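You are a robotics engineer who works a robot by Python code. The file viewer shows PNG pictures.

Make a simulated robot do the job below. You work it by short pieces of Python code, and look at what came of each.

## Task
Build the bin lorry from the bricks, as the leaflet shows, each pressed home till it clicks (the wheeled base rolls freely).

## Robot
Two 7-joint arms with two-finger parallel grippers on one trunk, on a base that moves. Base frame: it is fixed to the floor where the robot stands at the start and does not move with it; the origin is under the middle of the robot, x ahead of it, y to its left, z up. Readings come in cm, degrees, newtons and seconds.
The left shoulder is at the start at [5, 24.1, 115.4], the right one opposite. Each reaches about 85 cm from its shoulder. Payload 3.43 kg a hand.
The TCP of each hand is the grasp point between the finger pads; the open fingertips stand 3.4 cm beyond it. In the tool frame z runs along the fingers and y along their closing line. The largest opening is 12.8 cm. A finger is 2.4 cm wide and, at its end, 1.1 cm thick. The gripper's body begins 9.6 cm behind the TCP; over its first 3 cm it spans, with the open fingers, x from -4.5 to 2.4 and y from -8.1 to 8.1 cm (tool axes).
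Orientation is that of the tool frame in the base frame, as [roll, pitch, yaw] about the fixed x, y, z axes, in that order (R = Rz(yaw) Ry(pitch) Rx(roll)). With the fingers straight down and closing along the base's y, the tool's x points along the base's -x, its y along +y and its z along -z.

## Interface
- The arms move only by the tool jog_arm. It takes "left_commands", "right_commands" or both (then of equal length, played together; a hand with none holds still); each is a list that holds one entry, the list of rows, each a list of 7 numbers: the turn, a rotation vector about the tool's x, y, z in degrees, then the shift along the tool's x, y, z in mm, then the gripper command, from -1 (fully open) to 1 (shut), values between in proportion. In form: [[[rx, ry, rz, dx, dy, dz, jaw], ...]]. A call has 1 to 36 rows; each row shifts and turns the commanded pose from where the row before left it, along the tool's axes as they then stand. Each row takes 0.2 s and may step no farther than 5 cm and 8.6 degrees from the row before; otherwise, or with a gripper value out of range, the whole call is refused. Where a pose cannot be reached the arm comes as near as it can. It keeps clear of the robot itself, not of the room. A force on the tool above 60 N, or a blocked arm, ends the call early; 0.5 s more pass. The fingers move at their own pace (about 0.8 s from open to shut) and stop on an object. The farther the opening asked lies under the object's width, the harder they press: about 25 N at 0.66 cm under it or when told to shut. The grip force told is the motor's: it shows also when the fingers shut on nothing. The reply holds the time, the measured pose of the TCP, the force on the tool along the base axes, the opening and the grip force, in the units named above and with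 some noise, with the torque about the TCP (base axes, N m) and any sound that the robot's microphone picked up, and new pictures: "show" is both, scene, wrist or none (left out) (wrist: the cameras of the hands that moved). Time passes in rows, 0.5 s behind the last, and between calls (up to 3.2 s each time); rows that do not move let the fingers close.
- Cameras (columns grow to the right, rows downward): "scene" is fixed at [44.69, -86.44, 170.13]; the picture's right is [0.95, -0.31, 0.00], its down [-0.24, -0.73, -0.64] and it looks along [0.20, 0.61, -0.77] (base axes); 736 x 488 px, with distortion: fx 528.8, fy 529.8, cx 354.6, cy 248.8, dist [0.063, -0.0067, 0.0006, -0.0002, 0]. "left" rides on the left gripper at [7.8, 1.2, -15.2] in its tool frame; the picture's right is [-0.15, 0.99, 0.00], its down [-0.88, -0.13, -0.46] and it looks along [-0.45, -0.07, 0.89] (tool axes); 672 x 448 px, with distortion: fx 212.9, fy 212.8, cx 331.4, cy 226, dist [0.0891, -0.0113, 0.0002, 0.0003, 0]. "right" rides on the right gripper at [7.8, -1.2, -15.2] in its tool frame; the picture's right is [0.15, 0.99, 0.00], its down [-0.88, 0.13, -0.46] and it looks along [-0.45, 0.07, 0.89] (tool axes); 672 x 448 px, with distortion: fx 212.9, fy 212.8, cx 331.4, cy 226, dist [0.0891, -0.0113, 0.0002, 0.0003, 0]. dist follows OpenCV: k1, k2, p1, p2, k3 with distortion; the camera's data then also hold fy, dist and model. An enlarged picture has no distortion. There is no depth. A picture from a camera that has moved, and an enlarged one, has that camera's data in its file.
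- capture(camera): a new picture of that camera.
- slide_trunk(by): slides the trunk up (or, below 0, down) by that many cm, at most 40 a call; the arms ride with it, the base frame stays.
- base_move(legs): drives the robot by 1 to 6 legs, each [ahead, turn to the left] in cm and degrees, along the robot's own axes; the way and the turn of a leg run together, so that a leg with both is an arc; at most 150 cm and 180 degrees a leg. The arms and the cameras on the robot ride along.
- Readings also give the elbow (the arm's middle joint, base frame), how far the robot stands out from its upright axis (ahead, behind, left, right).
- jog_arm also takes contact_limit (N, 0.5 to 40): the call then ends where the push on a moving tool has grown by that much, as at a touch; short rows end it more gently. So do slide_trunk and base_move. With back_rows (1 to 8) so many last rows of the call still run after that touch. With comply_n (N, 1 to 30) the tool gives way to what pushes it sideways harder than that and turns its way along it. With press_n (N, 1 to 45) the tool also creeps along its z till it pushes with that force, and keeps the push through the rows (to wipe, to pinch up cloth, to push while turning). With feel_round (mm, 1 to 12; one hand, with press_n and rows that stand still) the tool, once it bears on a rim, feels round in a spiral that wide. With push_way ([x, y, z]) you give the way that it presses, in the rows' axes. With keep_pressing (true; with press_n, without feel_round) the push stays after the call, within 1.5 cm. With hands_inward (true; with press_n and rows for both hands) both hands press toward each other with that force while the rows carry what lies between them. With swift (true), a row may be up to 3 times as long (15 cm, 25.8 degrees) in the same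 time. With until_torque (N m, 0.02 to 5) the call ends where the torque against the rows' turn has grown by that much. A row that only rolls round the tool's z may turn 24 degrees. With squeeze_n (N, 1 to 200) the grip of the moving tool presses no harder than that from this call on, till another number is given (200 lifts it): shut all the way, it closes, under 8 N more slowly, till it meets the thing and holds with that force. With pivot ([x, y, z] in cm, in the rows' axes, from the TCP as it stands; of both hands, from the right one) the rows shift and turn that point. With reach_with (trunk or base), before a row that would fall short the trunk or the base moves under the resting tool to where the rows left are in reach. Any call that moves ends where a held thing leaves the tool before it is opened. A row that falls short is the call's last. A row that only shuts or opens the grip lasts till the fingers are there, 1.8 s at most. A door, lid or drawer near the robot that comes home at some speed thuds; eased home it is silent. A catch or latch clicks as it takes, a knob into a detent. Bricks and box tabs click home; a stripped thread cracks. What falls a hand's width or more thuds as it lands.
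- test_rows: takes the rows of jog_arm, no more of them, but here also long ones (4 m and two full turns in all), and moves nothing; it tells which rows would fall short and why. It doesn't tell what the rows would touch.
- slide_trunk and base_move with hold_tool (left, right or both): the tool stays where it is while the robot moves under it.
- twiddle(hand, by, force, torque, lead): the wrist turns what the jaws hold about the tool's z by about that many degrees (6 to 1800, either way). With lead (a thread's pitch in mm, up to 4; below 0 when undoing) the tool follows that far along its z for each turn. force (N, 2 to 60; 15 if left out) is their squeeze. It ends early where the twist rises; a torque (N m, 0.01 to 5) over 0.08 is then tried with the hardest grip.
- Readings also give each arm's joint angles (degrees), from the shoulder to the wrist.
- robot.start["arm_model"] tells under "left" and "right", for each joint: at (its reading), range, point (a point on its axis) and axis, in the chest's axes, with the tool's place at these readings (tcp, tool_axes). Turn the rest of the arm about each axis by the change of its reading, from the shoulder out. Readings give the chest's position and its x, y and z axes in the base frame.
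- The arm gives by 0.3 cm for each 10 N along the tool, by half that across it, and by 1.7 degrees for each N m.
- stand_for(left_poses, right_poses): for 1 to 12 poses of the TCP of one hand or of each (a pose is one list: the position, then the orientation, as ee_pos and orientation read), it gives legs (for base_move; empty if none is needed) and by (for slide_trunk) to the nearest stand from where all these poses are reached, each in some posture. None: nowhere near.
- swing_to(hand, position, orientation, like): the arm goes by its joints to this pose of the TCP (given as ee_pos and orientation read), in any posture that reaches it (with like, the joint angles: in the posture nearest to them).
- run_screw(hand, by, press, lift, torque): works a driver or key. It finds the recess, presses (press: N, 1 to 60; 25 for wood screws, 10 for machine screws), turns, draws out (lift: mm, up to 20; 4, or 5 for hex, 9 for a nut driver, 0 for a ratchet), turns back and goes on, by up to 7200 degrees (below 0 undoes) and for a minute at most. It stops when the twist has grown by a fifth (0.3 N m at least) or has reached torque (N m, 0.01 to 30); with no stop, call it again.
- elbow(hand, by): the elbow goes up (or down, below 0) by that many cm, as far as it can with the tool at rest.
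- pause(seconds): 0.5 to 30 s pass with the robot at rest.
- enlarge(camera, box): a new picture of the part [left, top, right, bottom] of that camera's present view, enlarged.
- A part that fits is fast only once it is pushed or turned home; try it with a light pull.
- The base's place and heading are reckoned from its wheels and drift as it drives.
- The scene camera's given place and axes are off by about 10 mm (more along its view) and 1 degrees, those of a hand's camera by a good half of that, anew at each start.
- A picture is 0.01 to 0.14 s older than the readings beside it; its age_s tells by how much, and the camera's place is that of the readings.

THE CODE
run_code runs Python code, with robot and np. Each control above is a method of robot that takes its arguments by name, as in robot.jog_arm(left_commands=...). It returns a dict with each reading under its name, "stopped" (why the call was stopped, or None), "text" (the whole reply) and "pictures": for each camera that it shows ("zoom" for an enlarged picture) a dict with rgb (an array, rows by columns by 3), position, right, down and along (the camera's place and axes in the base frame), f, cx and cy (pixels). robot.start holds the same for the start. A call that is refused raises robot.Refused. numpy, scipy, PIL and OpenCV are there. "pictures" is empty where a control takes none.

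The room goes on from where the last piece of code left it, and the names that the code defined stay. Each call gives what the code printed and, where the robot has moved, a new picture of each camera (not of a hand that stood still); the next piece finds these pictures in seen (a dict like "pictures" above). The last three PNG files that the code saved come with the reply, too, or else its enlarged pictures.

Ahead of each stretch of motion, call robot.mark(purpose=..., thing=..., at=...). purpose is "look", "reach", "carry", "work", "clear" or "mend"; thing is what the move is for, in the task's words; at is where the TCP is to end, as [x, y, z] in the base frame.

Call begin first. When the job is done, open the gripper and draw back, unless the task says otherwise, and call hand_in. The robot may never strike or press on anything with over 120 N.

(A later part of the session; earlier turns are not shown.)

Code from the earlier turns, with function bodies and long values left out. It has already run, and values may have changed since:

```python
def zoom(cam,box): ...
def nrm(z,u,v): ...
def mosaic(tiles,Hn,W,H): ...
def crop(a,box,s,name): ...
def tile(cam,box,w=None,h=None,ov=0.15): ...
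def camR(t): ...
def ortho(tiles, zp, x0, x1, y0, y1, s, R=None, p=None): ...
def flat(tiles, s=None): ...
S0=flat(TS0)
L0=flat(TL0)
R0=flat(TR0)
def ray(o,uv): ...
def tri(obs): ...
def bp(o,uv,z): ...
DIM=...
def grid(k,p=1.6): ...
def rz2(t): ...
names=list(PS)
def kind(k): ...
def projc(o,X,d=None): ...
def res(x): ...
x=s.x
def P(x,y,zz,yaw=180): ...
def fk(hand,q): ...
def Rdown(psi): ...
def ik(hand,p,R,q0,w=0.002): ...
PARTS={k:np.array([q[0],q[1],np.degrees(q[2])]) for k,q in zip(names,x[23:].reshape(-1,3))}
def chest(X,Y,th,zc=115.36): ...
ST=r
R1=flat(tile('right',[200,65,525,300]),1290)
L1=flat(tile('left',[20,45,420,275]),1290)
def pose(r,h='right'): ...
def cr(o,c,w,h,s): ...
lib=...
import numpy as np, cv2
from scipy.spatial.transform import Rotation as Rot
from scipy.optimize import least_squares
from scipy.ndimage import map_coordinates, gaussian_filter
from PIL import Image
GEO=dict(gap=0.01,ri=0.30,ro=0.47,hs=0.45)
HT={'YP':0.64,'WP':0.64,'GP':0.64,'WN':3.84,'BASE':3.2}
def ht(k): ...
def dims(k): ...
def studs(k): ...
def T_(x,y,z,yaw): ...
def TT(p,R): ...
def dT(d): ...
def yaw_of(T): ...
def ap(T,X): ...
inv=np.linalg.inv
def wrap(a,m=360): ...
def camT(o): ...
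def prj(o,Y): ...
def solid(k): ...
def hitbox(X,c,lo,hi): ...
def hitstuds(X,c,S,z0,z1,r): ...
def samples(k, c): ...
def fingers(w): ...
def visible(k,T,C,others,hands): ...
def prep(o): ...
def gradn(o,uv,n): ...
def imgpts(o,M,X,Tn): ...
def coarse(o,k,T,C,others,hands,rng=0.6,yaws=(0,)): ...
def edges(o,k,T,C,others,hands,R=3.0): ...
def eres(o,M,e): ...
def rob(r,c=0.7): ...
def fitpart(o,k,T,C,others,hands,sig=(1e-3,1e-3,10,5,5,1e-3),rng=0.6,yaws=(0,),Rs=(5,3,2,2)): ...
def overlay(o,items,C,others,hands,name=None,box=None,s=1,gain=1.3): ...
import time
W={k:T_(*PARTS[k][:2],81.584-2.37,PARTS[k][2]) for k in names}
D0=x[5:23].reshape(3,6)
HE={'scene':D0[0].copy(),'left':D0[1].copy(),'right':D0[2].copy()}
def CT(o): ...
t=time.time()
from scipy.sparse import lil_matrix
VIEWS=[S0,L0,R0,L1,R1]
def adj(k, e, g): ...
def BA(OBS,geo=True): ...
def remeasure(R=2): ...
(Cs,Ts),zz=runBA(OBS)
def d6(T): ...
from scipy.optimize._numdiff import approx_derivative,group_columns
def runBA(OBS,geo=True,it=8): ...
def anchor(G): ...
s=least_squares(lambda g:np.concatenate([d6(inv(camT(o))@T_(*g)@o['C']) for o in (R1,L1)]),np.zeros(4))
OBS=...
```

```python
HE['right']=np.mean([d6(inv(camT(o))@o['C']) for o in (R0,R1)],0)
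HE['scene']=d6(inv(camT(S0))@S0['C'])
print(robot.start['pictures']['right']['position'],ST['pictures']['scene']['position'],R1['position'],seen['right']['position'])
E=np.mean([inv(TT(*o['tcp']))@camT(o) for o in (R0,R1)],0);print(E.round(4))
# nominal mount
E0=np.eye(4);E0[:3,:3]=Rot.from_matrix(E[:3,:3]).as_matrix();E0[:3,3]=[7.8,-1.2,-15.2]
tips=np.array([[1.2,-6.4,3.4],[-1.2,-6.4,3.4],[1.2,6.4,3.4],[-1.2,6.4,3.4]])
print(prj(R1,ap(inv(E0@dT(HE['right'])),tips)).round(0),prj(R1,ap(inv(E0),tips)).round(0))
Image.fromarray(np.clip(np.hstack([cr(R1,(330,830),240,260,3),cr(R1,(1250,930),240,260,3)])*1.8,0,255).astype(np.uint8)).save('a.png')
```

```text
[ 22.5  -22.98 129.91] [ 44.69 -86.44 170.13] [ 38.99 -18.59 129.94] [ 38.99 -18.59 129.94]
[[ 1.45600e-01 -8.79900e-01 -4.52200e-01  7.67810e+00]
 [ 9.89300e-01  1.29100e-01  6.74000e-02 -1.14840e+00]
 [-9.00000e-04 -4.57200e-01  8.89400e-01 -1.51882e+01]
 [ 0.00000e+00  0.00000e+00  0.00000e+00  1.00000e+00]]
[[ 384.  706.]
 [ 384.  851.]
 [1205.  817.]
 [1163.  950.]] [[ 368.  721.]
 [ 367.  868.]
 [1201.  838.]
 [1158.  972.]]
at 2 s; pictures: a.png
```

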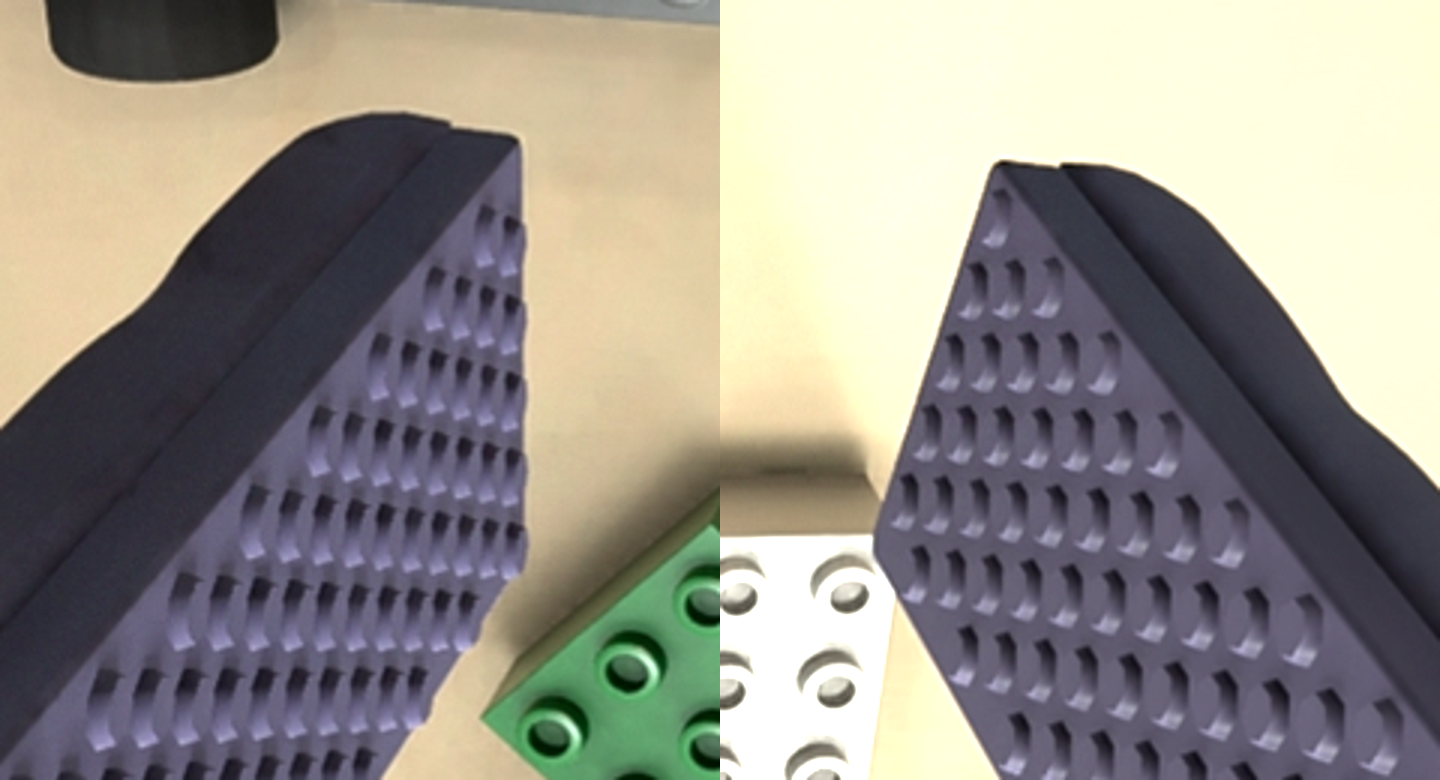

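```python
tipuv=np.array([[383,744.5],[383.5,889],[1222.5,852.5],[1181,985]])
def ft(z):
    t=tips.copy();t[:,1]*= (6.4+z[3])/6.4;t[:,0]*=z[4]/1.2
    return np.r_[(prj(R1,ap(inv(E0@dT(np.r_[HE['right'][:3],z[:3]])),t))-tipuv).ravel(),(z[3]-.08)/.03,(z[4]-1.18)/.03]
s=least_squares(ft,[0,0,0,.08,1.2]);print(s.x.round(2),s.fun.round(1))
HE['right'][3:]=s.x[:3]
sh=CT(R1)[:3,3]-R1['C'][:3,3];print('shift',sh)
anchor(T_(*sh,0));HE['scene']=d6(inv(camT(S0))@S0['C']);print(HE, W['BASE'][:3,3])
mot=r'''
def jaw(w): return float(np.clip(1-2*w/12.8,-1,1))
def rows_from(T0,Ts,js):
    rows=[];T=T0
    for T1,j in zip(Ts,js):
        D=inv(T)@T1;rows.append([*np.degrees(Rot.from_matrix(D[:3,:3]).as_rotvec()),*(D[:3,3]*10),j]);T=T1
    return [[float(round(v,4)) for v in r] for r in rows]
def spline(pts,rad=3.0,n=400):
    # polyline with rounded corners
    pts=[np.array(p,float) for p in pts];out=[pts[0]]
    for i in range(1,len(pts)-1):
        a,b,c=pts[i-1],pts[i],pts[i+1];la=np.linalg.norm(a-b);lc=np.linalg.norm(c-b)
        if la<1e-6 or lc<1e-6: continue
        ra=min(rad,la*(.5 if i>1 else .7));rc=min(rad,lc*(.5 if i<len(pts)-2 else .7))
        p=b+(a-b)*ra/la;q=b+(c-b)*rc/lc
        for t in np.linspace(0,1,20): out.append((1-t)**2*p+2*t*(1-t)*b+t*t*q)
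    out.append(pts[-1]);out=np.array(out);s=np.r_[0,np.cumsum(np.linalg.norm(np.diff(out,axis=0),axis=1))]
    return out,s
def plan(T0,via,T1,dpsi=None,vmax=4.0,wmax=8.0,rot=(0,1),rad=3.0,nmin=2):
    # poses along a rounded path; the turn about the vertical (dpsi, may be over 180) runs between the path fractions in rot
    P,s=spline([T0[:3,3],*via,T1[:3,3]],rad);L=max(s[-1],1e-6)
    if dpsi is None: dpsi=wrap(yaw_of(T1)-yaw_of(T0))
    rest=Rot.from_matrix((Rot.from_euler('z',dpsi,degrees=True).as_matrix()@T0[:3,:3]).T@T1[:3,:3]).as_rotvec()
    ang=np.hypot(dpsi,np.degrees(np.linalg.norm(rest)))
    u=np.linspace(0,1,801);fr=np.clip((u-rot[0])/(rot[1]-rot[0]),0,1)
    cost=np.maximum(np.diff(u)*L/vmax,np.diff(fr)*ang/wmax);c=np.r_[0,np.cumsum(cost+1e-9)]
    # ease in and out
    e=1.0 if c[-1]>2 else 0;N=max(nmin,int(np.ceil(c[-1]+1.6*e)));t=(np.arange(N)+.5)
    v=np.minimum(1,np.minimum((t+.3)/1.6,(N-t+.1)/2.0)) if e else np.ones(N)
    while v.sum()<c[-1]:
        N+=1;t=(np.arange(N)+.5);v=np.minimum(1,np.minimum((t+.3)/1.6,(N-t+.1)/2.0)) if e else np.ones(N)
    uu=np.interp(np.cumsum(v)/v.sum()*c[-1],c,u);out=[]
    for a in uu:
        f=np.interp(a,u,fr);p=[np.interp(a*L,s,P[:,i]) for i in range(3)]
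        out.append(TT(p,Rot.from_euler('z',dpsi*f,degrees=True).as_matrix()@T0[:3,:3]@Rot.from_rotvec(rest*f).as_matrix()))
    out[-1]=T1;return out
def Tdown(p,psi): return TT(np.array(p,float),Rdown(psi))
def brief(r,h='right'):
    print('t',r['clock'],'stop',r['stopped'],'| pos',r[h+'_ee_pos'],r[h+'_orientation'],'F',r[h+'_force'],'M',r[h+'_wrist_torque'],'w',r[h+'_gripper_width'],'g',r[h+'_grasp_force'],'q',r[h+'_joint angles'],'chest',r['chest position'])
    known=('clock','left_','right_','trunk travel','robot x','stands out','chest ')
    for l in r['text'].split('\n'):
        if not l.startswith(known): print('  >>',l)
'''
open('mot.py','w').write(mot);exec(mot)
TL=TT(*pose(ST,'left'));cR=Rot.from_euler('z',8,degrees=True).as_matrix();park=cR@np.array([26,46,0])+[13.5,1,112]
Ts=plan(TL,[park*.5+TL[:3,3]*.5+[4,2,0]],Tdown(park,228),rad=10);rowsL=rows_from(TL,Ts,[-1]*len(Ts));print(len(rowsL),park)
print(robot.test_rows(left_commands=[rowsL])['text'])
```

```text
[-0.27 -0.46 -0.09  0.08  1.19] [ 0.5 -1.8  0.  -2.4  0.7  2.3 -1.3  2.  -0.1  0.5]
shift [-0.41433298 -0.239036   -0.45916762]
{'scene': array([-0.13182414,  1.0732173 , -0.82322067,  0.31310422,  0.10190655,
        1.7017079 ]), 'left': array([ 0.57338133, -0.09060726, -0.08388945,  0.09590656, -0.352877  ,
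        0.19971201]), 'right': array([-0.52972782, -0.1172557 ,  0.24430202, -0.26533397, -0.46284706,
       -0.08834703])} [ 53.58913412 -30.24604187  79.12020813]
13 [ 32.84500714  50.17083179 112.        ]
left hand would fall short: row 11, 12, 13 (row 11: joint 1, 6 at its end (1 is at the shoulder); short by 3.2 cm and 3.0 degrees; another posture of the arm reaches the last pose; with reach_with the robot looks for a place from which the rows are in reach)
at 2 s; pictures: scene
```

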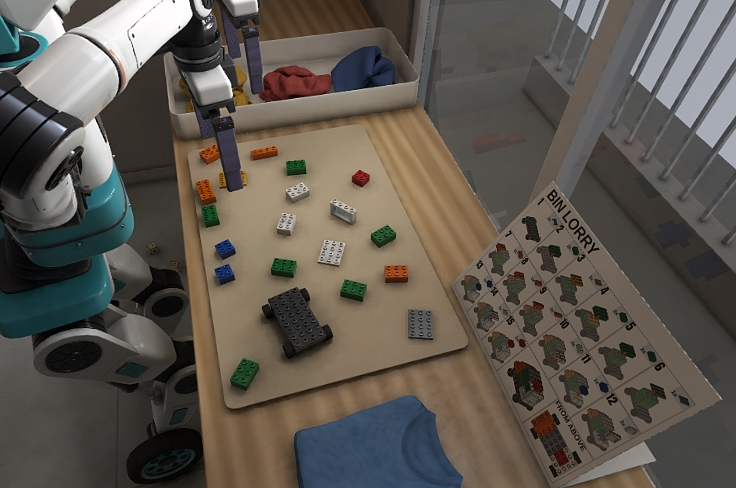

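```python
park=cR@np.array([38,45,0])+[13.5,1,108]
Ts=plan(TL,[],Tdown(park,228));rowsL=rows_from(TL,Ts,[-1]*len(Ts));print(len(rowsL),park)
print(robot.test_rows(left_commands=[rowsL])['text'])
ZM=W['BASE'][2,3]
c,Rc=chest(13.54,1.02,8)
print({k:(W[k][:2,3].round(2).tolist(),round(yaw_of(W[k]),1)) for k in W})
pg=np.r_[W['G4'][:2,3],ZM+3.4+7.0];psi=yaw_of(W['G4'])-90
qg,e=ik('right',Rc.T@(pg-c),Rc.T@Rdown(psi),np.array([38,55,-40,121,-110,100,0.]));print(pg,psi,qg.round(0),e)
qa=np.array(ST['right_joint angles'])
for t in np.linspace(0,1,9):
    p,R,pts=fk('right',qa+(qg-qa)*t);print((Rc@p+c).round(0),(Rc@R[:,2]).round(2),(Rc@pts[3]+c).round(0))
```

```text
12 [ 44.86739707  50.85064093 108.        ]
every row is in reach
{'O1': ([45.01, 24.33], np.float64(25.8)), 'SL': ([57.91, 21.91], np.float64(1.5)), 'G1': ([64.27, 13.63], np.float64(171.7)), 'RD': ([78.51, 5.35], np.float64(124.8)), 'YP': ([48.53, 14.46], np.float64(172.8)), 'O4': ([41.81, 11.15], np.float64(96.6)), 'G2': ([41.72, 3.11], np.float64(91.5)), 'W1': ([62.42, 4.82], np.float64(17.0)), 'WN': ([70.74, -5.18], np.float64(126.5)), 'W2': ([57.57, -4.33], np.float64(61.4)), 'G3': ([77.41, -13.98], np.float64(18.4)), 'WP': ([65.13, -14.8], np.float64(60.3)), 'B1': ([43.32, -7.72], np.float64(18.4)), 'B2': ([42.15, -14.38], np.float64(100.3)), 'G4': ([54.24, -16.29], np.float64(152.4)), 'O2': ([76.37, -24.71], np.float64(164.0)), 'G5': ([66.52, -26.11], np.float64(145.8)), 'GP': ([76.78, -37.26], np.float64(68.7)), 'G6': ([42.06, -37.87], np.float64(50.1)), 'BASE': ([53.59, -30.25], np.float64(101.6))}
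[ 54.23540215 -16.29324886  89.52020813] 62.4024432513454 [  48.   47.  -44.  122. -108.  114.    6.] 0.0004041499396811309
[ 46. -16. 115.] [ 0.  0. -1.] [ 30. -41. 139.]
[ 49. -23. 114.] [ 0.05  0.03 -1.  ] [ 27. -46. 134.]
[ 50. -29. 111.] [ 0.06  0.07 -1.  ] [ 26. -50. 129.]
[ 50. -32. 107.] [ 0.04  0.1  -0.99] [ 26. -52. 123.]
[ 51. -32. 102.] [-0.    0.13 -0.99] [ 28. -53. 117.]
[ 52. -31.  97.] [-0.04  0.14 -0.99] [ 30. -52. 111.]
[ 53. -27.  93.] [-0.07  0.12 -0.99] [ 34. -50. 107.]
[ 53. -22.  91.] [-0.06  0.07 -1.  ] [ 38. -46. 103.]
[ 54. -16.  90.] [ 0.  0. -1.] [ 42. -41. 102.]
at 2 s; pictures: scene
```

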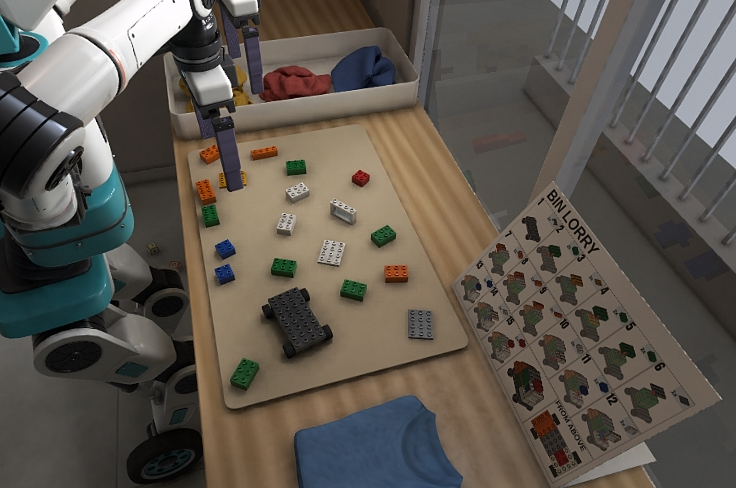

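```python
robot.mark(purpose='clear',thing='left hand, out of the way of the bricks',at=park.round(1).tolist())
r=robot.jog_arm(left_commands=[rowsL],show='none');brief(r,'left');STL=r
pg=np.r_[W['G4'][:2,3],ZM+3.4+10.5]
qg,e=ik('right',Rc.T@(pg-c),Rc.T@Rdown(psi),np.array([58,55,-58,121,-95,95,0.]));print(qg.round(0),e)
robot.mark(purpose='reach',thing='green brick',at=pg.round(1).tolist())
r=robot.swing_to(hand='right',position=pg.tolist(),orientation=[180,0,float(psi)],like=qg.tolist());brief(r);ST=r
```

```text
t 4.4 stop None | pos [44.77, 50.94, 107.92] [-179.8, 0.0, -132.2] F [0.5, 0.0, -0.7] M [0.0, -0.01, -0.03] w 12.8 g 0.0 q [111.9, 78.9, -85.5, 100.4, -80.4, 114.5, -116.5] chest [13.59, 1.04, 115.62]
  >> left joints allow a turn about the tool's z of: [50.0, -290.0]
[ 66.  53. -59. 122. -96. 107.  10.] 0.00031718658235794
t 7.9 stop None | pos [54.34, -16.26, 93.02] [179.9, 0.0, 62.4] F [-0.2, -0.1, 0.5] M [-0.01, 0.0, -0.03] w 12.79 g 0.1 q [65.4, 52.9, -58.4, 122.4, -96.7, 107.3, 10.0] chest [13.6, 0.99, 115.43]
at 8 s; pictures: scene, right, left
```

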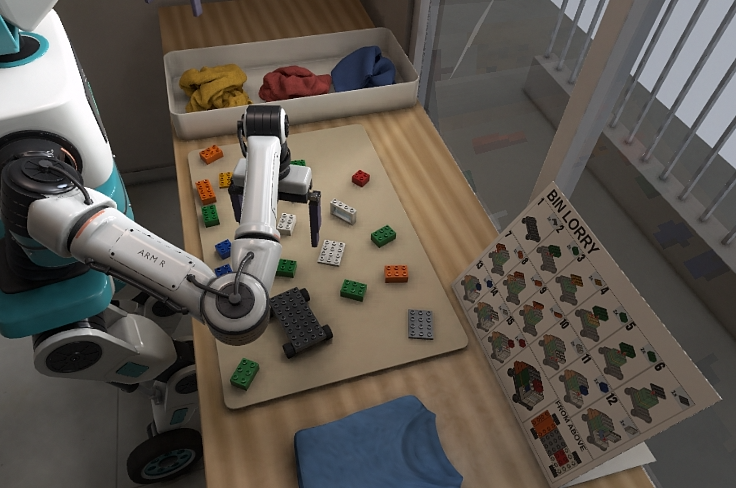

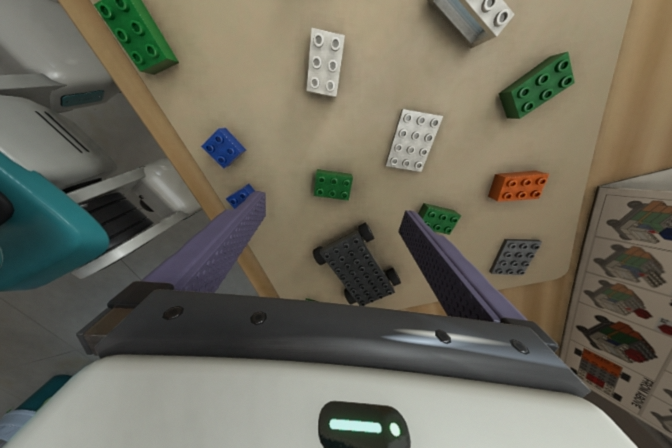

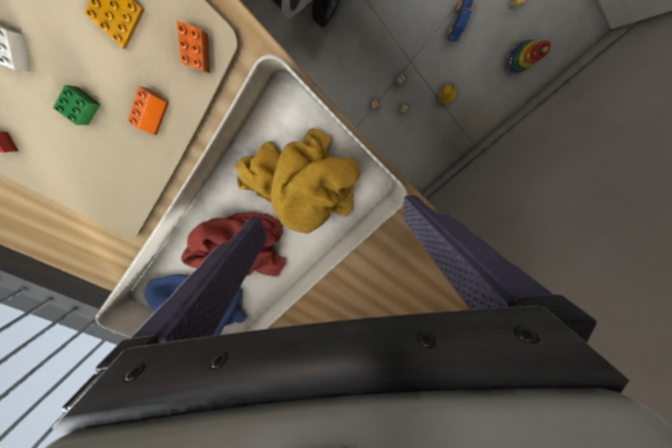

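```python
def shot(box,r=None):
    r=r or ST
    o=flat(tile('right',box),1290);o['cam']='right';o['tcp']=pose(r);o['hands']=[(TT(*o['tcp']),r['right_gripper_width'])];return o
def locate(o,keys,C=None,rng=0.8,verbose=True,others=None):
    C=CT(o) if C is None else C;others=W if others is None else others;ob=[]
    for k in keys:
        uv=prj(o,ap(inv(C),W[k][:3,3]));h,w=o['rgb'].shape[:2]
        if ap(inv(C),W[k][:3,3])[2]<3 or not(-100<uv[0]<w+100 and -100<uv[1]<h+100): continue
        T,e=fitpart(o,k,W[k],C,others,o['hands'],rng=rng,Rs=(5,3))
        if T is not None and e['inl']>0.5 and len(e['X'])>40: ob.append((k,e))
    d=np.zeros(6)
    for it in range(3):
        ff=lambda z:np.concatenate([eres(o,inv(C@dT(z))@W[k],e) for k,e in ob]+[z*0.5])
        if it==0: d=least_squares(ff,d).x
        d=least_squares(ff,d,loss='cauchy',f_scale=.6).x
        ob=[(k,edges(o,k,W[k],C@dT(d),others,o['hands'],2.5)) for k,e in ob];ob=[a for a in ob if a[1] is not None]
    C=C@dT(d)
    if verbose: print('locate',[(k,round(float(np.median(np.abs(eres(o,inv(C)@W[k],e)))),2)) for k,e in ob],d.round(2))
    o['C']=C;return C
R2=shot([195,20,555,305]);locate(R2,names)
HV=[]
def addhv(o): HV.append(dict(cam=camT(o),tcp=TT(*o['tcp']),C=o['C'].copy()))
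addhv(R1);addhv(R2)
print((inv(TT(*R2['tcp']))@camT(R2)).round(4))
print('world offset',(R2['C'][:3,3]-CT(R2)[:3,3]).round(2))
overlay(R2,W,R2['C'],W,R2['hands'],'a.png',s=0.7,gain=1.1).shape
```

```text
locate [('WN', 0.33), ('W2', 0.45), ('G3', 0.33), ('WP', 0.28), ('B1', 0.45), ('G4', 0.25), ('O2', 0.24), ('G5', 0.25), ('GP', 0.16), ('BASE', 0.11)] [ 0.01  0.03  0.07  0.   -0.08  0.03]
[[ 1.44600e-01 -8.81200e-01 -4.50200e-01  7.72500e+00]
 [ 9.89500e-01  1.28000e-01  6.72000e-02 -1.19080e+00]
 [-1.60000e-03 -4.55200e-01  8.90400e-01 -1.53221e+01]
 [ 0.00000e+00  0.00000e+00  0.00000e+00  1.00000e+00]]
world offset [ 0.02  0.05 -0.07]
at 8 s; pictures: a.png
```

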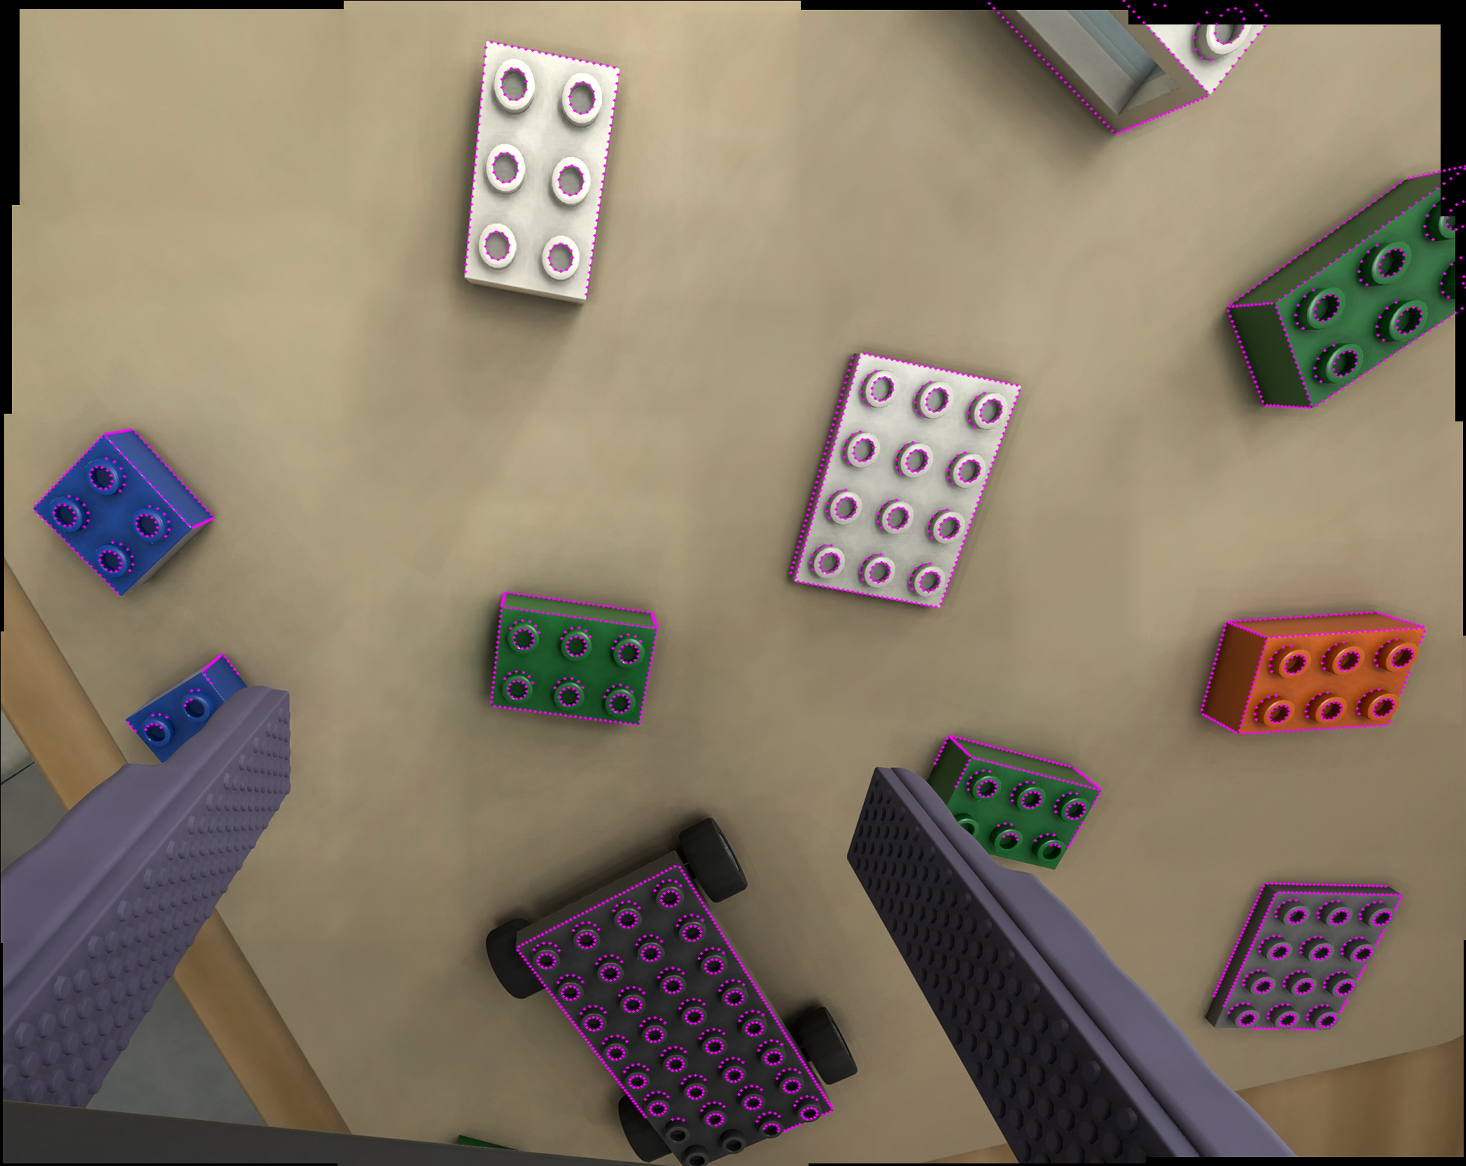

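```python
EC=E0@dT(HE['right'])
def vtcp(o): return o['C']@inv(EC)
def show_T(T): return (T[:3,3].round(2).tolist(),Rot.from_matrix(T[:3,:3]).as_euler('xyz',degrees=True).round(2).tolist())
print(show_T(vtcp(R2)))
TGT={'Ga':(-.8,1.6,3.2,0),'Gb':(-.8,-1.6,3.2,0)}
T0=vtcp(R2);Tg=Tdown(np.r_[W['G4'][:2,3],ZM+3.4+.75],psi)
Ts=plan(T0,[],Tg,vmax=2.5);js=[jaw(6.8)]*len(Ts)
rows=rows_from(T0,Ts,js)+[[0,0,0,0,0,0,jaw(6.8)],[0,0,0,0,0,0,1]];print(len(rows))
robot.mark(purpose='reach',thing='green brick',at=Tg[:3,3].round(1).tolist())
r=robot.jog_arm(right_commands=[rows],show='none');brief(r);ST=r;CMD=Tg
R3=shot([225,95,445,300]);locate(R3,[k for k in names if k!='G4'],rng=.5);print(show_T(vtcp(R3)),show_T(CMD));addhv(R3)
T,e=fitpart(R3,'G4',W['G4'],R3['C'],W,R3['hands'],sig=(2,2,5,1,1,.3),rng=.4);print(d6(inv(W['G4'])@T).round(2),e['med'],e['inl'],e['sd'].round(3))
overlay(R3,{**W,'G4':T},R3['C'],W,R3['hands'],'a.png',gain=1.1).shape
```

```text
([54.36, -16.25, 93.06], [179.82, -0.16, 62.29])
8
t 10.6 stop None | pos [54.26, -16.23, 83.28] [-179.7, 0.3, 62.2] F [-0.2, -0.1, -1.2] M [-0.01, 0.02, 0.02] w 0.02 g 19.0 q [57.6, 54.4, -68.8, 119.9, -108.4, 94.1, 7.1] chest [13.61, 1.0, 115.39]
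  >> right joints allow a turn about the tool's z of: [170.0, -180.0]
locate [('WP', 0.17)] [ 0.66  4.01  1.31 -1.42  0.07  0.55]
([54.01, -16.34, 82.69], [176.36, -1.14, 63.11]) ([54.24, -16.29, 83.27], [180.0, 0.0, 62.4])
[ 0.04  0.01  0.17 -0.25 -0.17 -0.01] 0.4939115035700419 0.09999999999999999 [1.973 1.964 1.178 0.106 0.135 0.295]
at 11 s; pictures: scene, right, a.png
```

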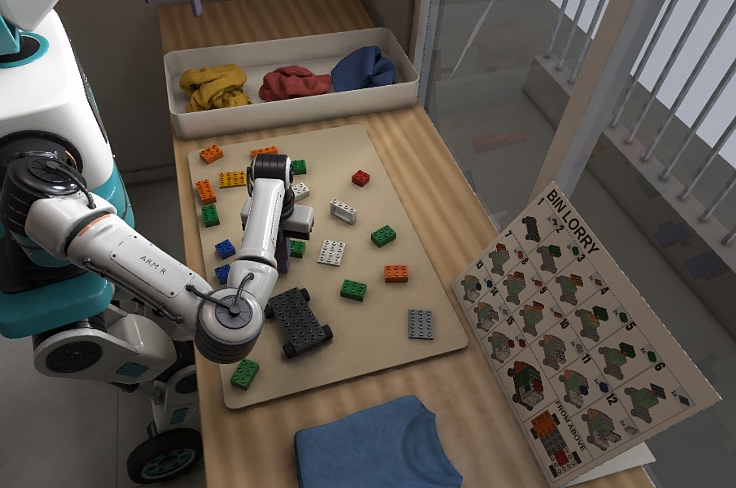

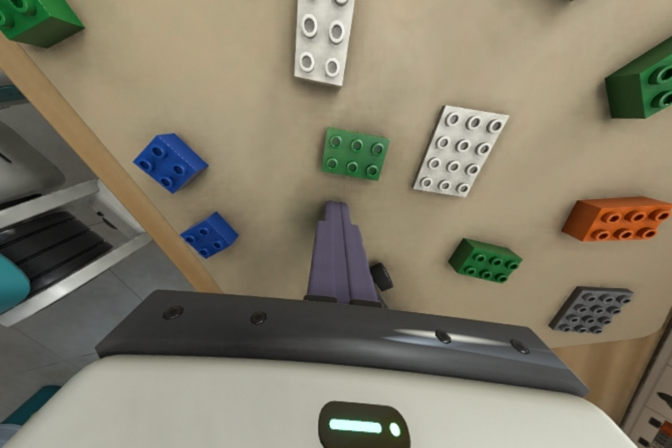

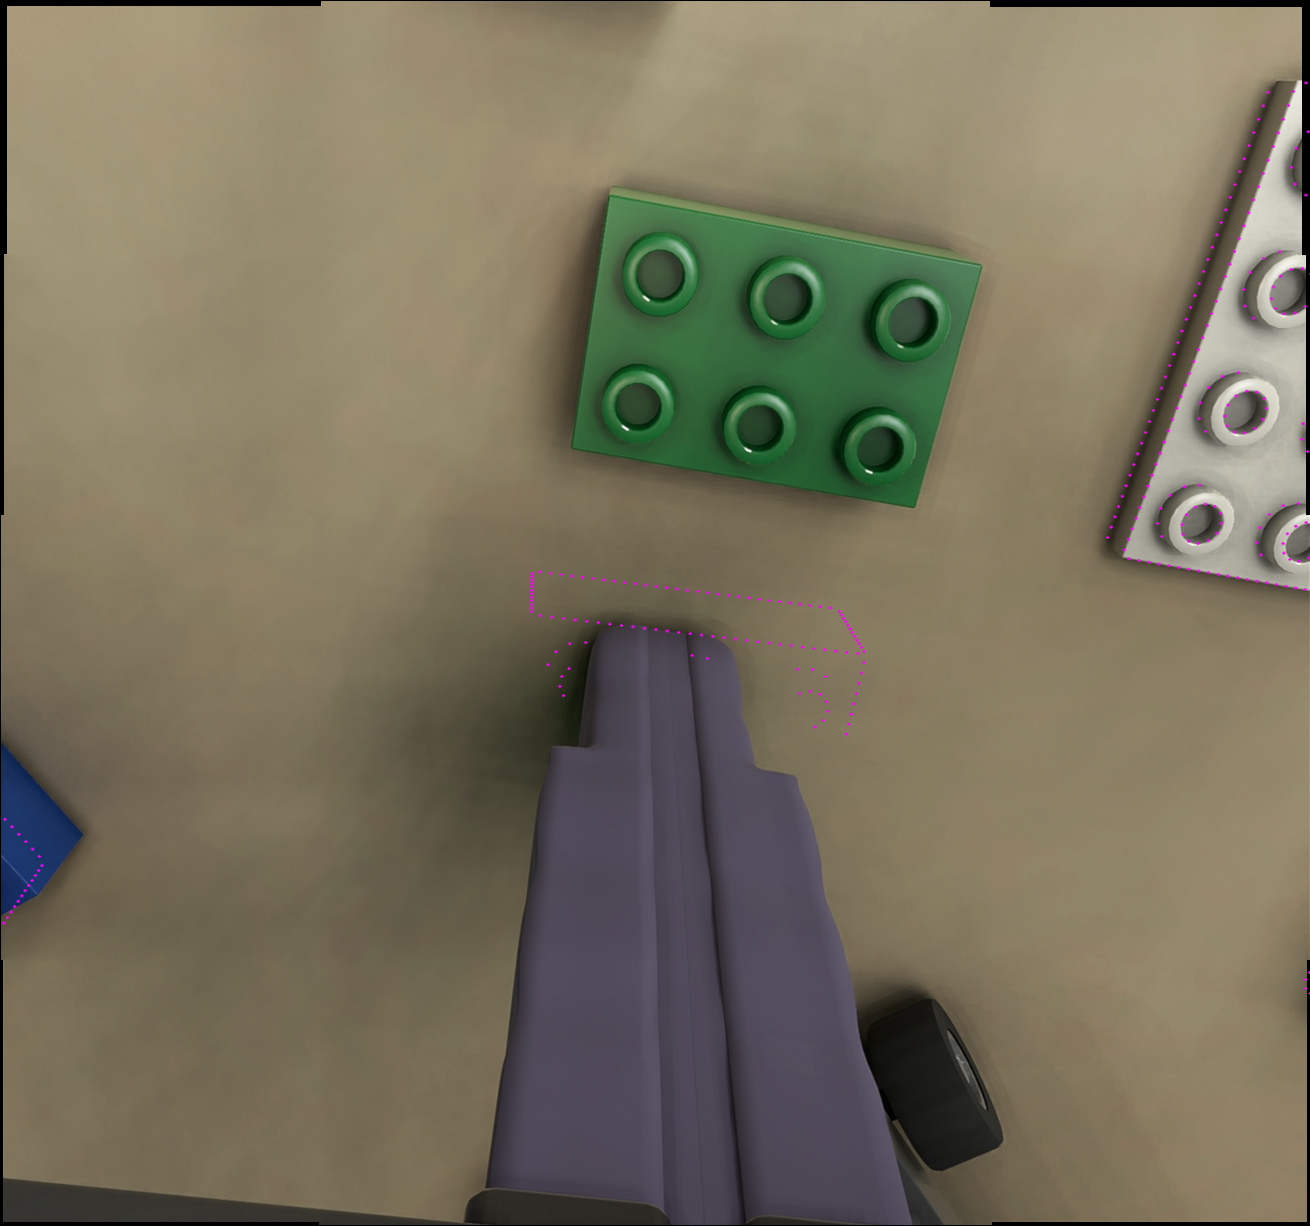

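```python
print(r['text'])
HV.pop()
R3=shot([125,10,640,300]);locate(R3,[k for k in names if k!='G4'],rng=.5);print(show_T(vtcp(R3)),show_T(CMD));addhv(R3)
def bpC(o,C,uv,z):
    d=C[:3,:3]@np.array([(uv[0]-o['cx'])/o['f'],(uv[1]-o['cy'])/o['f'],1]);return C[:3,3]+d*(z-C[2,3])/d[2]
def raw2(o,uv): return np.array([(uv[0]-331.4)/212.9*o['f']+o['cx'],(uv[1]-226)/212.8*o['f']+o['cy']])
p=bpC(R3,R3['C'],raw2(R3,(356,154)),ZM+2.1);Tn=T_(p[0],p[1],ZM,yaw_of(W['G4']))
T,e=fitpart(R3,'G4',Tn,R3['C'],W,R3['hands'],sig=(2,2,5,1,1,.3),rng=.6,yaws=(-6,-3,0,3,6));print(show_T(T),d6(inv(W['G4'])@T).round(2),e['med'],e['inl'],e['sd'].round(3))
G4new=T
s_=zoom('scene',[235,195,357,276]);Image.fromarray(s_['rgb']).save('b.png')
overlay(R3,{**W,'G4':T},R3['C'],W,R3['hands'],'a.png',gain=1.1,s=.5).shape
```

```text
clock: 10.6
left_ee_pos: [44.85, 50.77, 108.0]
left_orientation: [-179.9, 0.1, -132.3]
left_force: [-0.4, 0.7, -0.1]
left_mean force: [0.03, -0.01, -0.05]
left_wrist_torque: [0.02, 0.01, -0.02]
left_gripper_width: 12.8
left_grasp_force: 0.0
left_joint angles: [116.2, 78.6, -89.8, 100.2, -79.7, 114.2, -116.5]
left_elbow: [18.45, 56.28, 118.73]
right_ee_pos: [54.26, -16.23, 83.28]
right_orientation: [-179.7, 0.3, 62.2]
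right_force: [-0.2, -0.1, -1.2]
right_mean force: [-0.18, 0.03, -0.41]
right_wrist_torque: [-0.01, 0.02, 0.02]
right_gripper_width: 0.02
right_grasp_force: 19.0
right_joint angles: [57.6, 54.4, -68.8, 119.9, -108.4, 94.1, 7.1]
right_elbow: [42.16, -43.72, 105.32]
right joints allow a turn about the tool's z of: [170.0, -180.0]
trunk travel left (down, up): [-32.5, 7.6]
robot x, y, heading: [13.14, 1.29, 8.5]
stands out: [44.5, 28.0, 59.8, 54.9]
chest position: [13.61, 1.0, 115.39]
chest axes: [[0.9902, 0.1398, 0.0], [-0.1398, 0.9902, 0.0], [0.0, 0.0, 1.0]]
locate [('W2', 0.47), ('G3', 0.7), ('B1', 0.39), ('B2', 0.27), ('O2', 0.39), ('G5', 0.33), ('GP', 0.38)] [-0.13  0.03  0.09 -0.07 -0.01 -0.11]
([54.22, -16.26, 83.28], [-179.69, 0.21, 62.29]) ([54.24, -16.29, 83.27], [180.0, 0.0, 62.4])
([57.3, -11.64, 79.19], [0.56, -1.37, 150.38]) [ 0.53 -1.38 -2.02 -0.56 -5.55  0.07] 0.16182960163588633 0.7575757575757576 [0.455 0.465 0.124 0.022 0.022 0.048]
at 11 s; pictures: b.png, a.png
```

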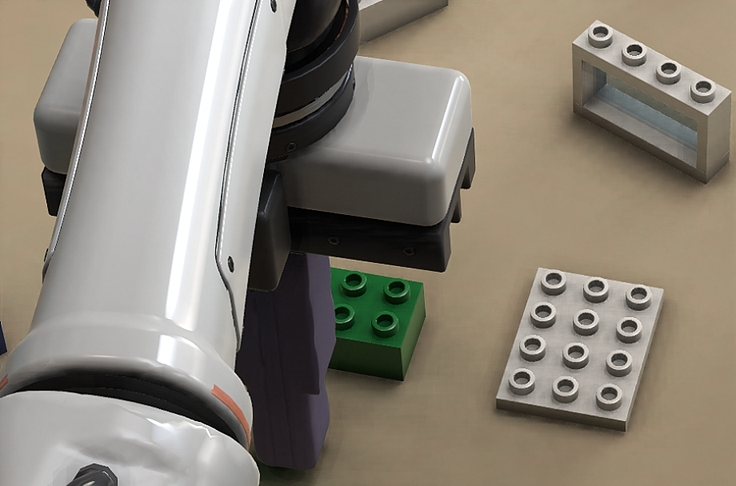

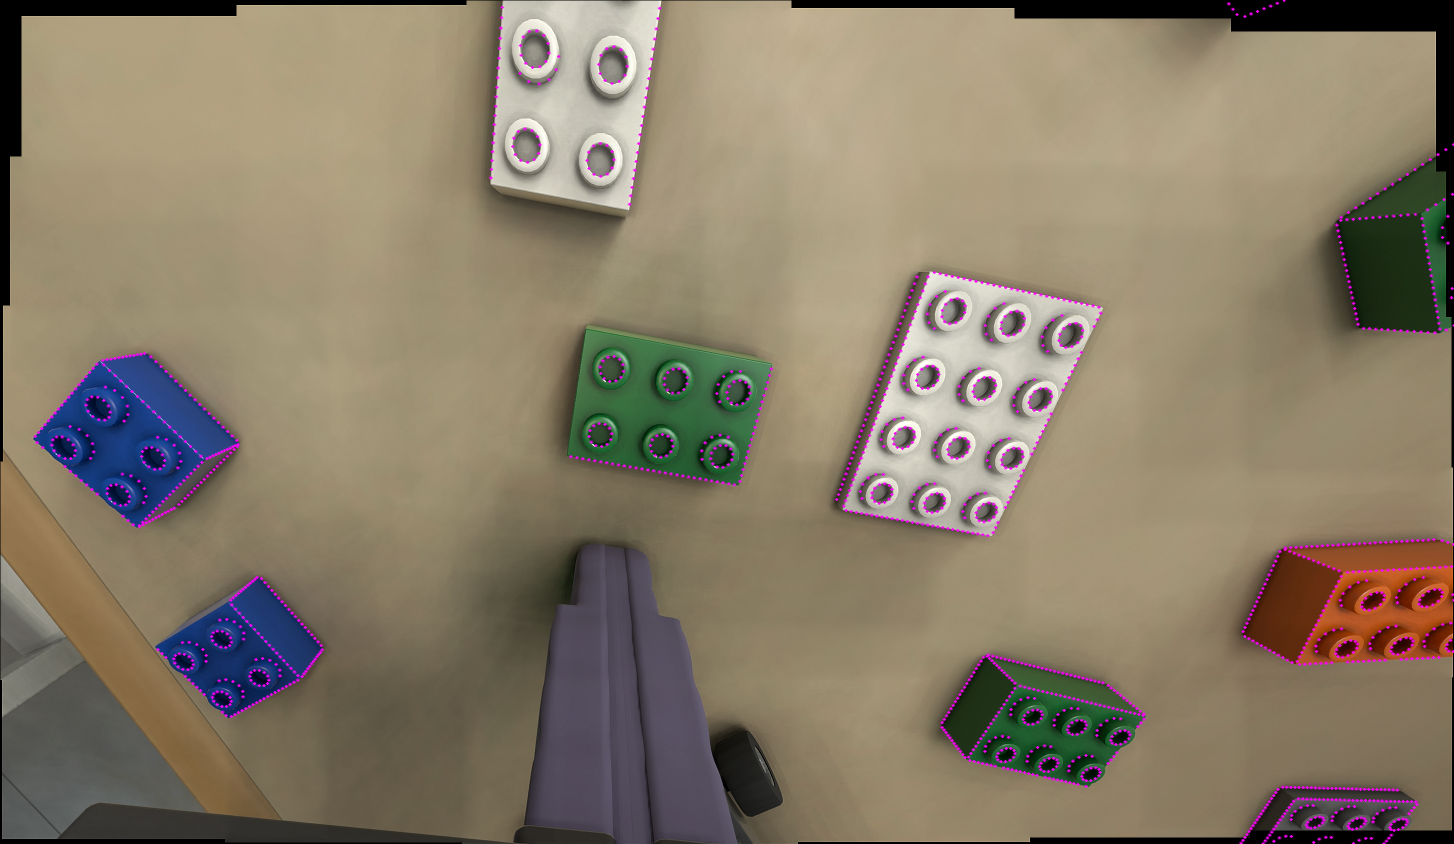

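```python
W['G4']=T_(*G4new[:2,3],ZM,yaw_of(G4new))
s_=zoom('scene',[222,230,344,311]);s_['cam']='scene';s_['hands']=[]
Tv=vtcp(R3)
pts=np.array([[sx*1.2,sy*1.1,3.4] for sx in (1,-1) for sy in (1,-1)]+[[-1.2,1.1,0],[-1.2,-1.1,0]])
uv=prj(s_,ap(inv(S0['C'])@Tv,pts));print(uv.round(0))
im=cv2.resize(np.clip(s_['rgb']*1.8,0,255).astype(np.uint8),None,fx=2,fy=2,interpolation=cv2.INTER_CUBIC)
for u,v in uv: cv2.circle(im,(int(u*2),int(v*2)),4,(255,255,0),-1)
Image.fromarray(im).save('a.png')
```

```text
[[411. 208.]
 [350. 199.]
 [394. 261.]
 [332. 252.]
 [387. 201.]
 [324. 191.]]
at 11 s; pictures: a.png
```

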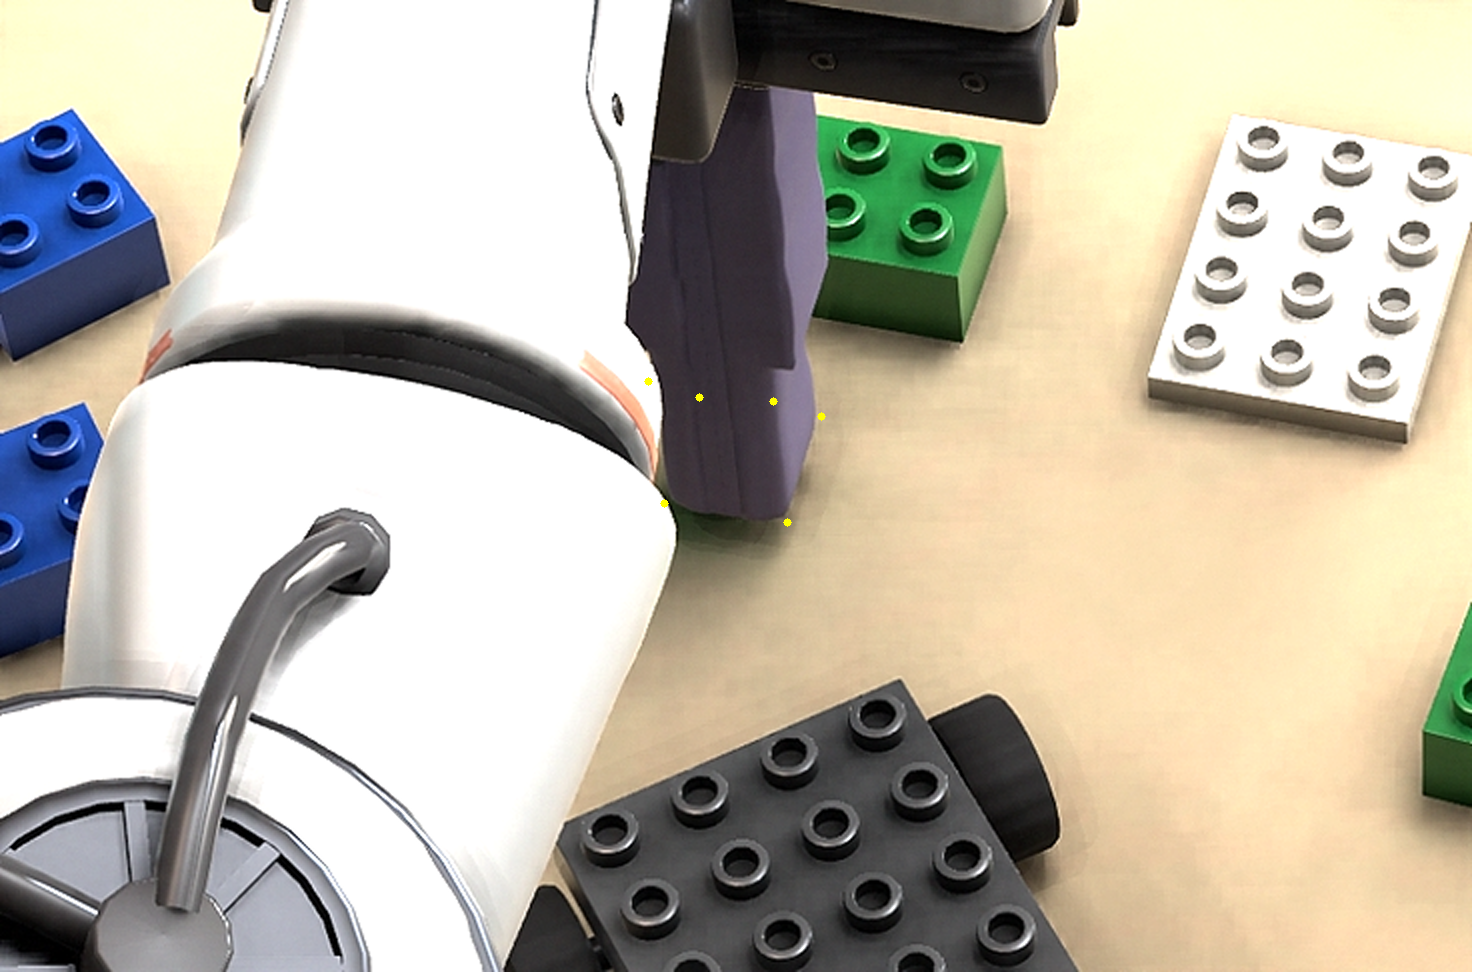

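```python
T0=vtcp(R3);psi=yaw_of(W['G4'])-90;Tg=Tdown(np.r_[W['G4'][:2,3],ZM+3.4+.7],psi)
via=[T0[:3,3]+[0,0,2.4],Tg[:3,3]+[0,0,2.4]]
Ts=plan(T0,via,Tg,vmax=1.6,rad=2);js=[jaw(6.3)]*len(Ts)
rows=rows_from(T0,Ts,js)+[[0,0,0,0,0,0,jaw(6.3)],[0,0,0,0,0,0,1]];print(len(rows))
robot.mark(purpose='mend',thing='green brick',at=Tg[:3,3].round(1).tolist())
r=robot.jog_arm(right_commands=[rows],show='none',squeeze_n=7.5);brief(r);ST=r;CMD=Tg
R4=shot([125,10,640,300]);locate(R4,[k for k in names if k!='G4'],rng=.5);print(show_T(vtcp(R4)),show_T(CMD));addhv(R4)
T,e=fitpart(R4,'G4',W['G4'],R4['C'],W,R4['hands'],sig=(2,2,5,1,1,.3),rng=.4);print(d6(inv(W['G4'])@T).round(2),e['med'],e['inl'],e['sd'].round(3))
def around(o,C,p,hw=300,hh=250):
    u,v=prj(o,ap(inv(C),np.array(p)));return (u-hw,v-hh,u+hw,v+hh)
overlay(R4,{**W,'G4':T},R4['C'],W,R4['hands'],'a.png',gain=1.1,box=around(R4,R4['C'],T[:3,3]),s=1.5).shape
```

```text
10
t 14.2 stop None | pos [57.14, -11.62, 83.05] [179.9, 0.0, 60.7] F [-0.6, -0.2, 0.4] M [0.02, -0.01, -0.01] w 4.73 g 6.3 q [60.2, 44.0, -69.9, 111.3, -110.2, 96.1, 9.8] chest [13.61, 1.0, 115.39]
  >> right joints allow a turn about the tool's z of: [170.0, -180.0]
locate [('WN', 0.56), ('W2', 0.44), ('G3', 0.46), ('WP', 0.29), ('B1', 0.41), ('B2', 0.33), ('O2', 0.24), ('G5', 0.58)] [-0.01  0.02  0.11 -0.09 -0.11  0.02]
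([57.19, -11.63, 83.09], [179.9, -0.08, 60.64]) ([57.3, -11.64, 83.22], [180.0, 0.0, 60.38])
[ 0.48 -0.22  0.46  0.12  0.03 -0.01] 0.3335616923950654 0.9411764705882353 [0.155 0.293 0.156 0.011 0.009 0.019]
at 14 s; pictures: scene, right, a.png
```

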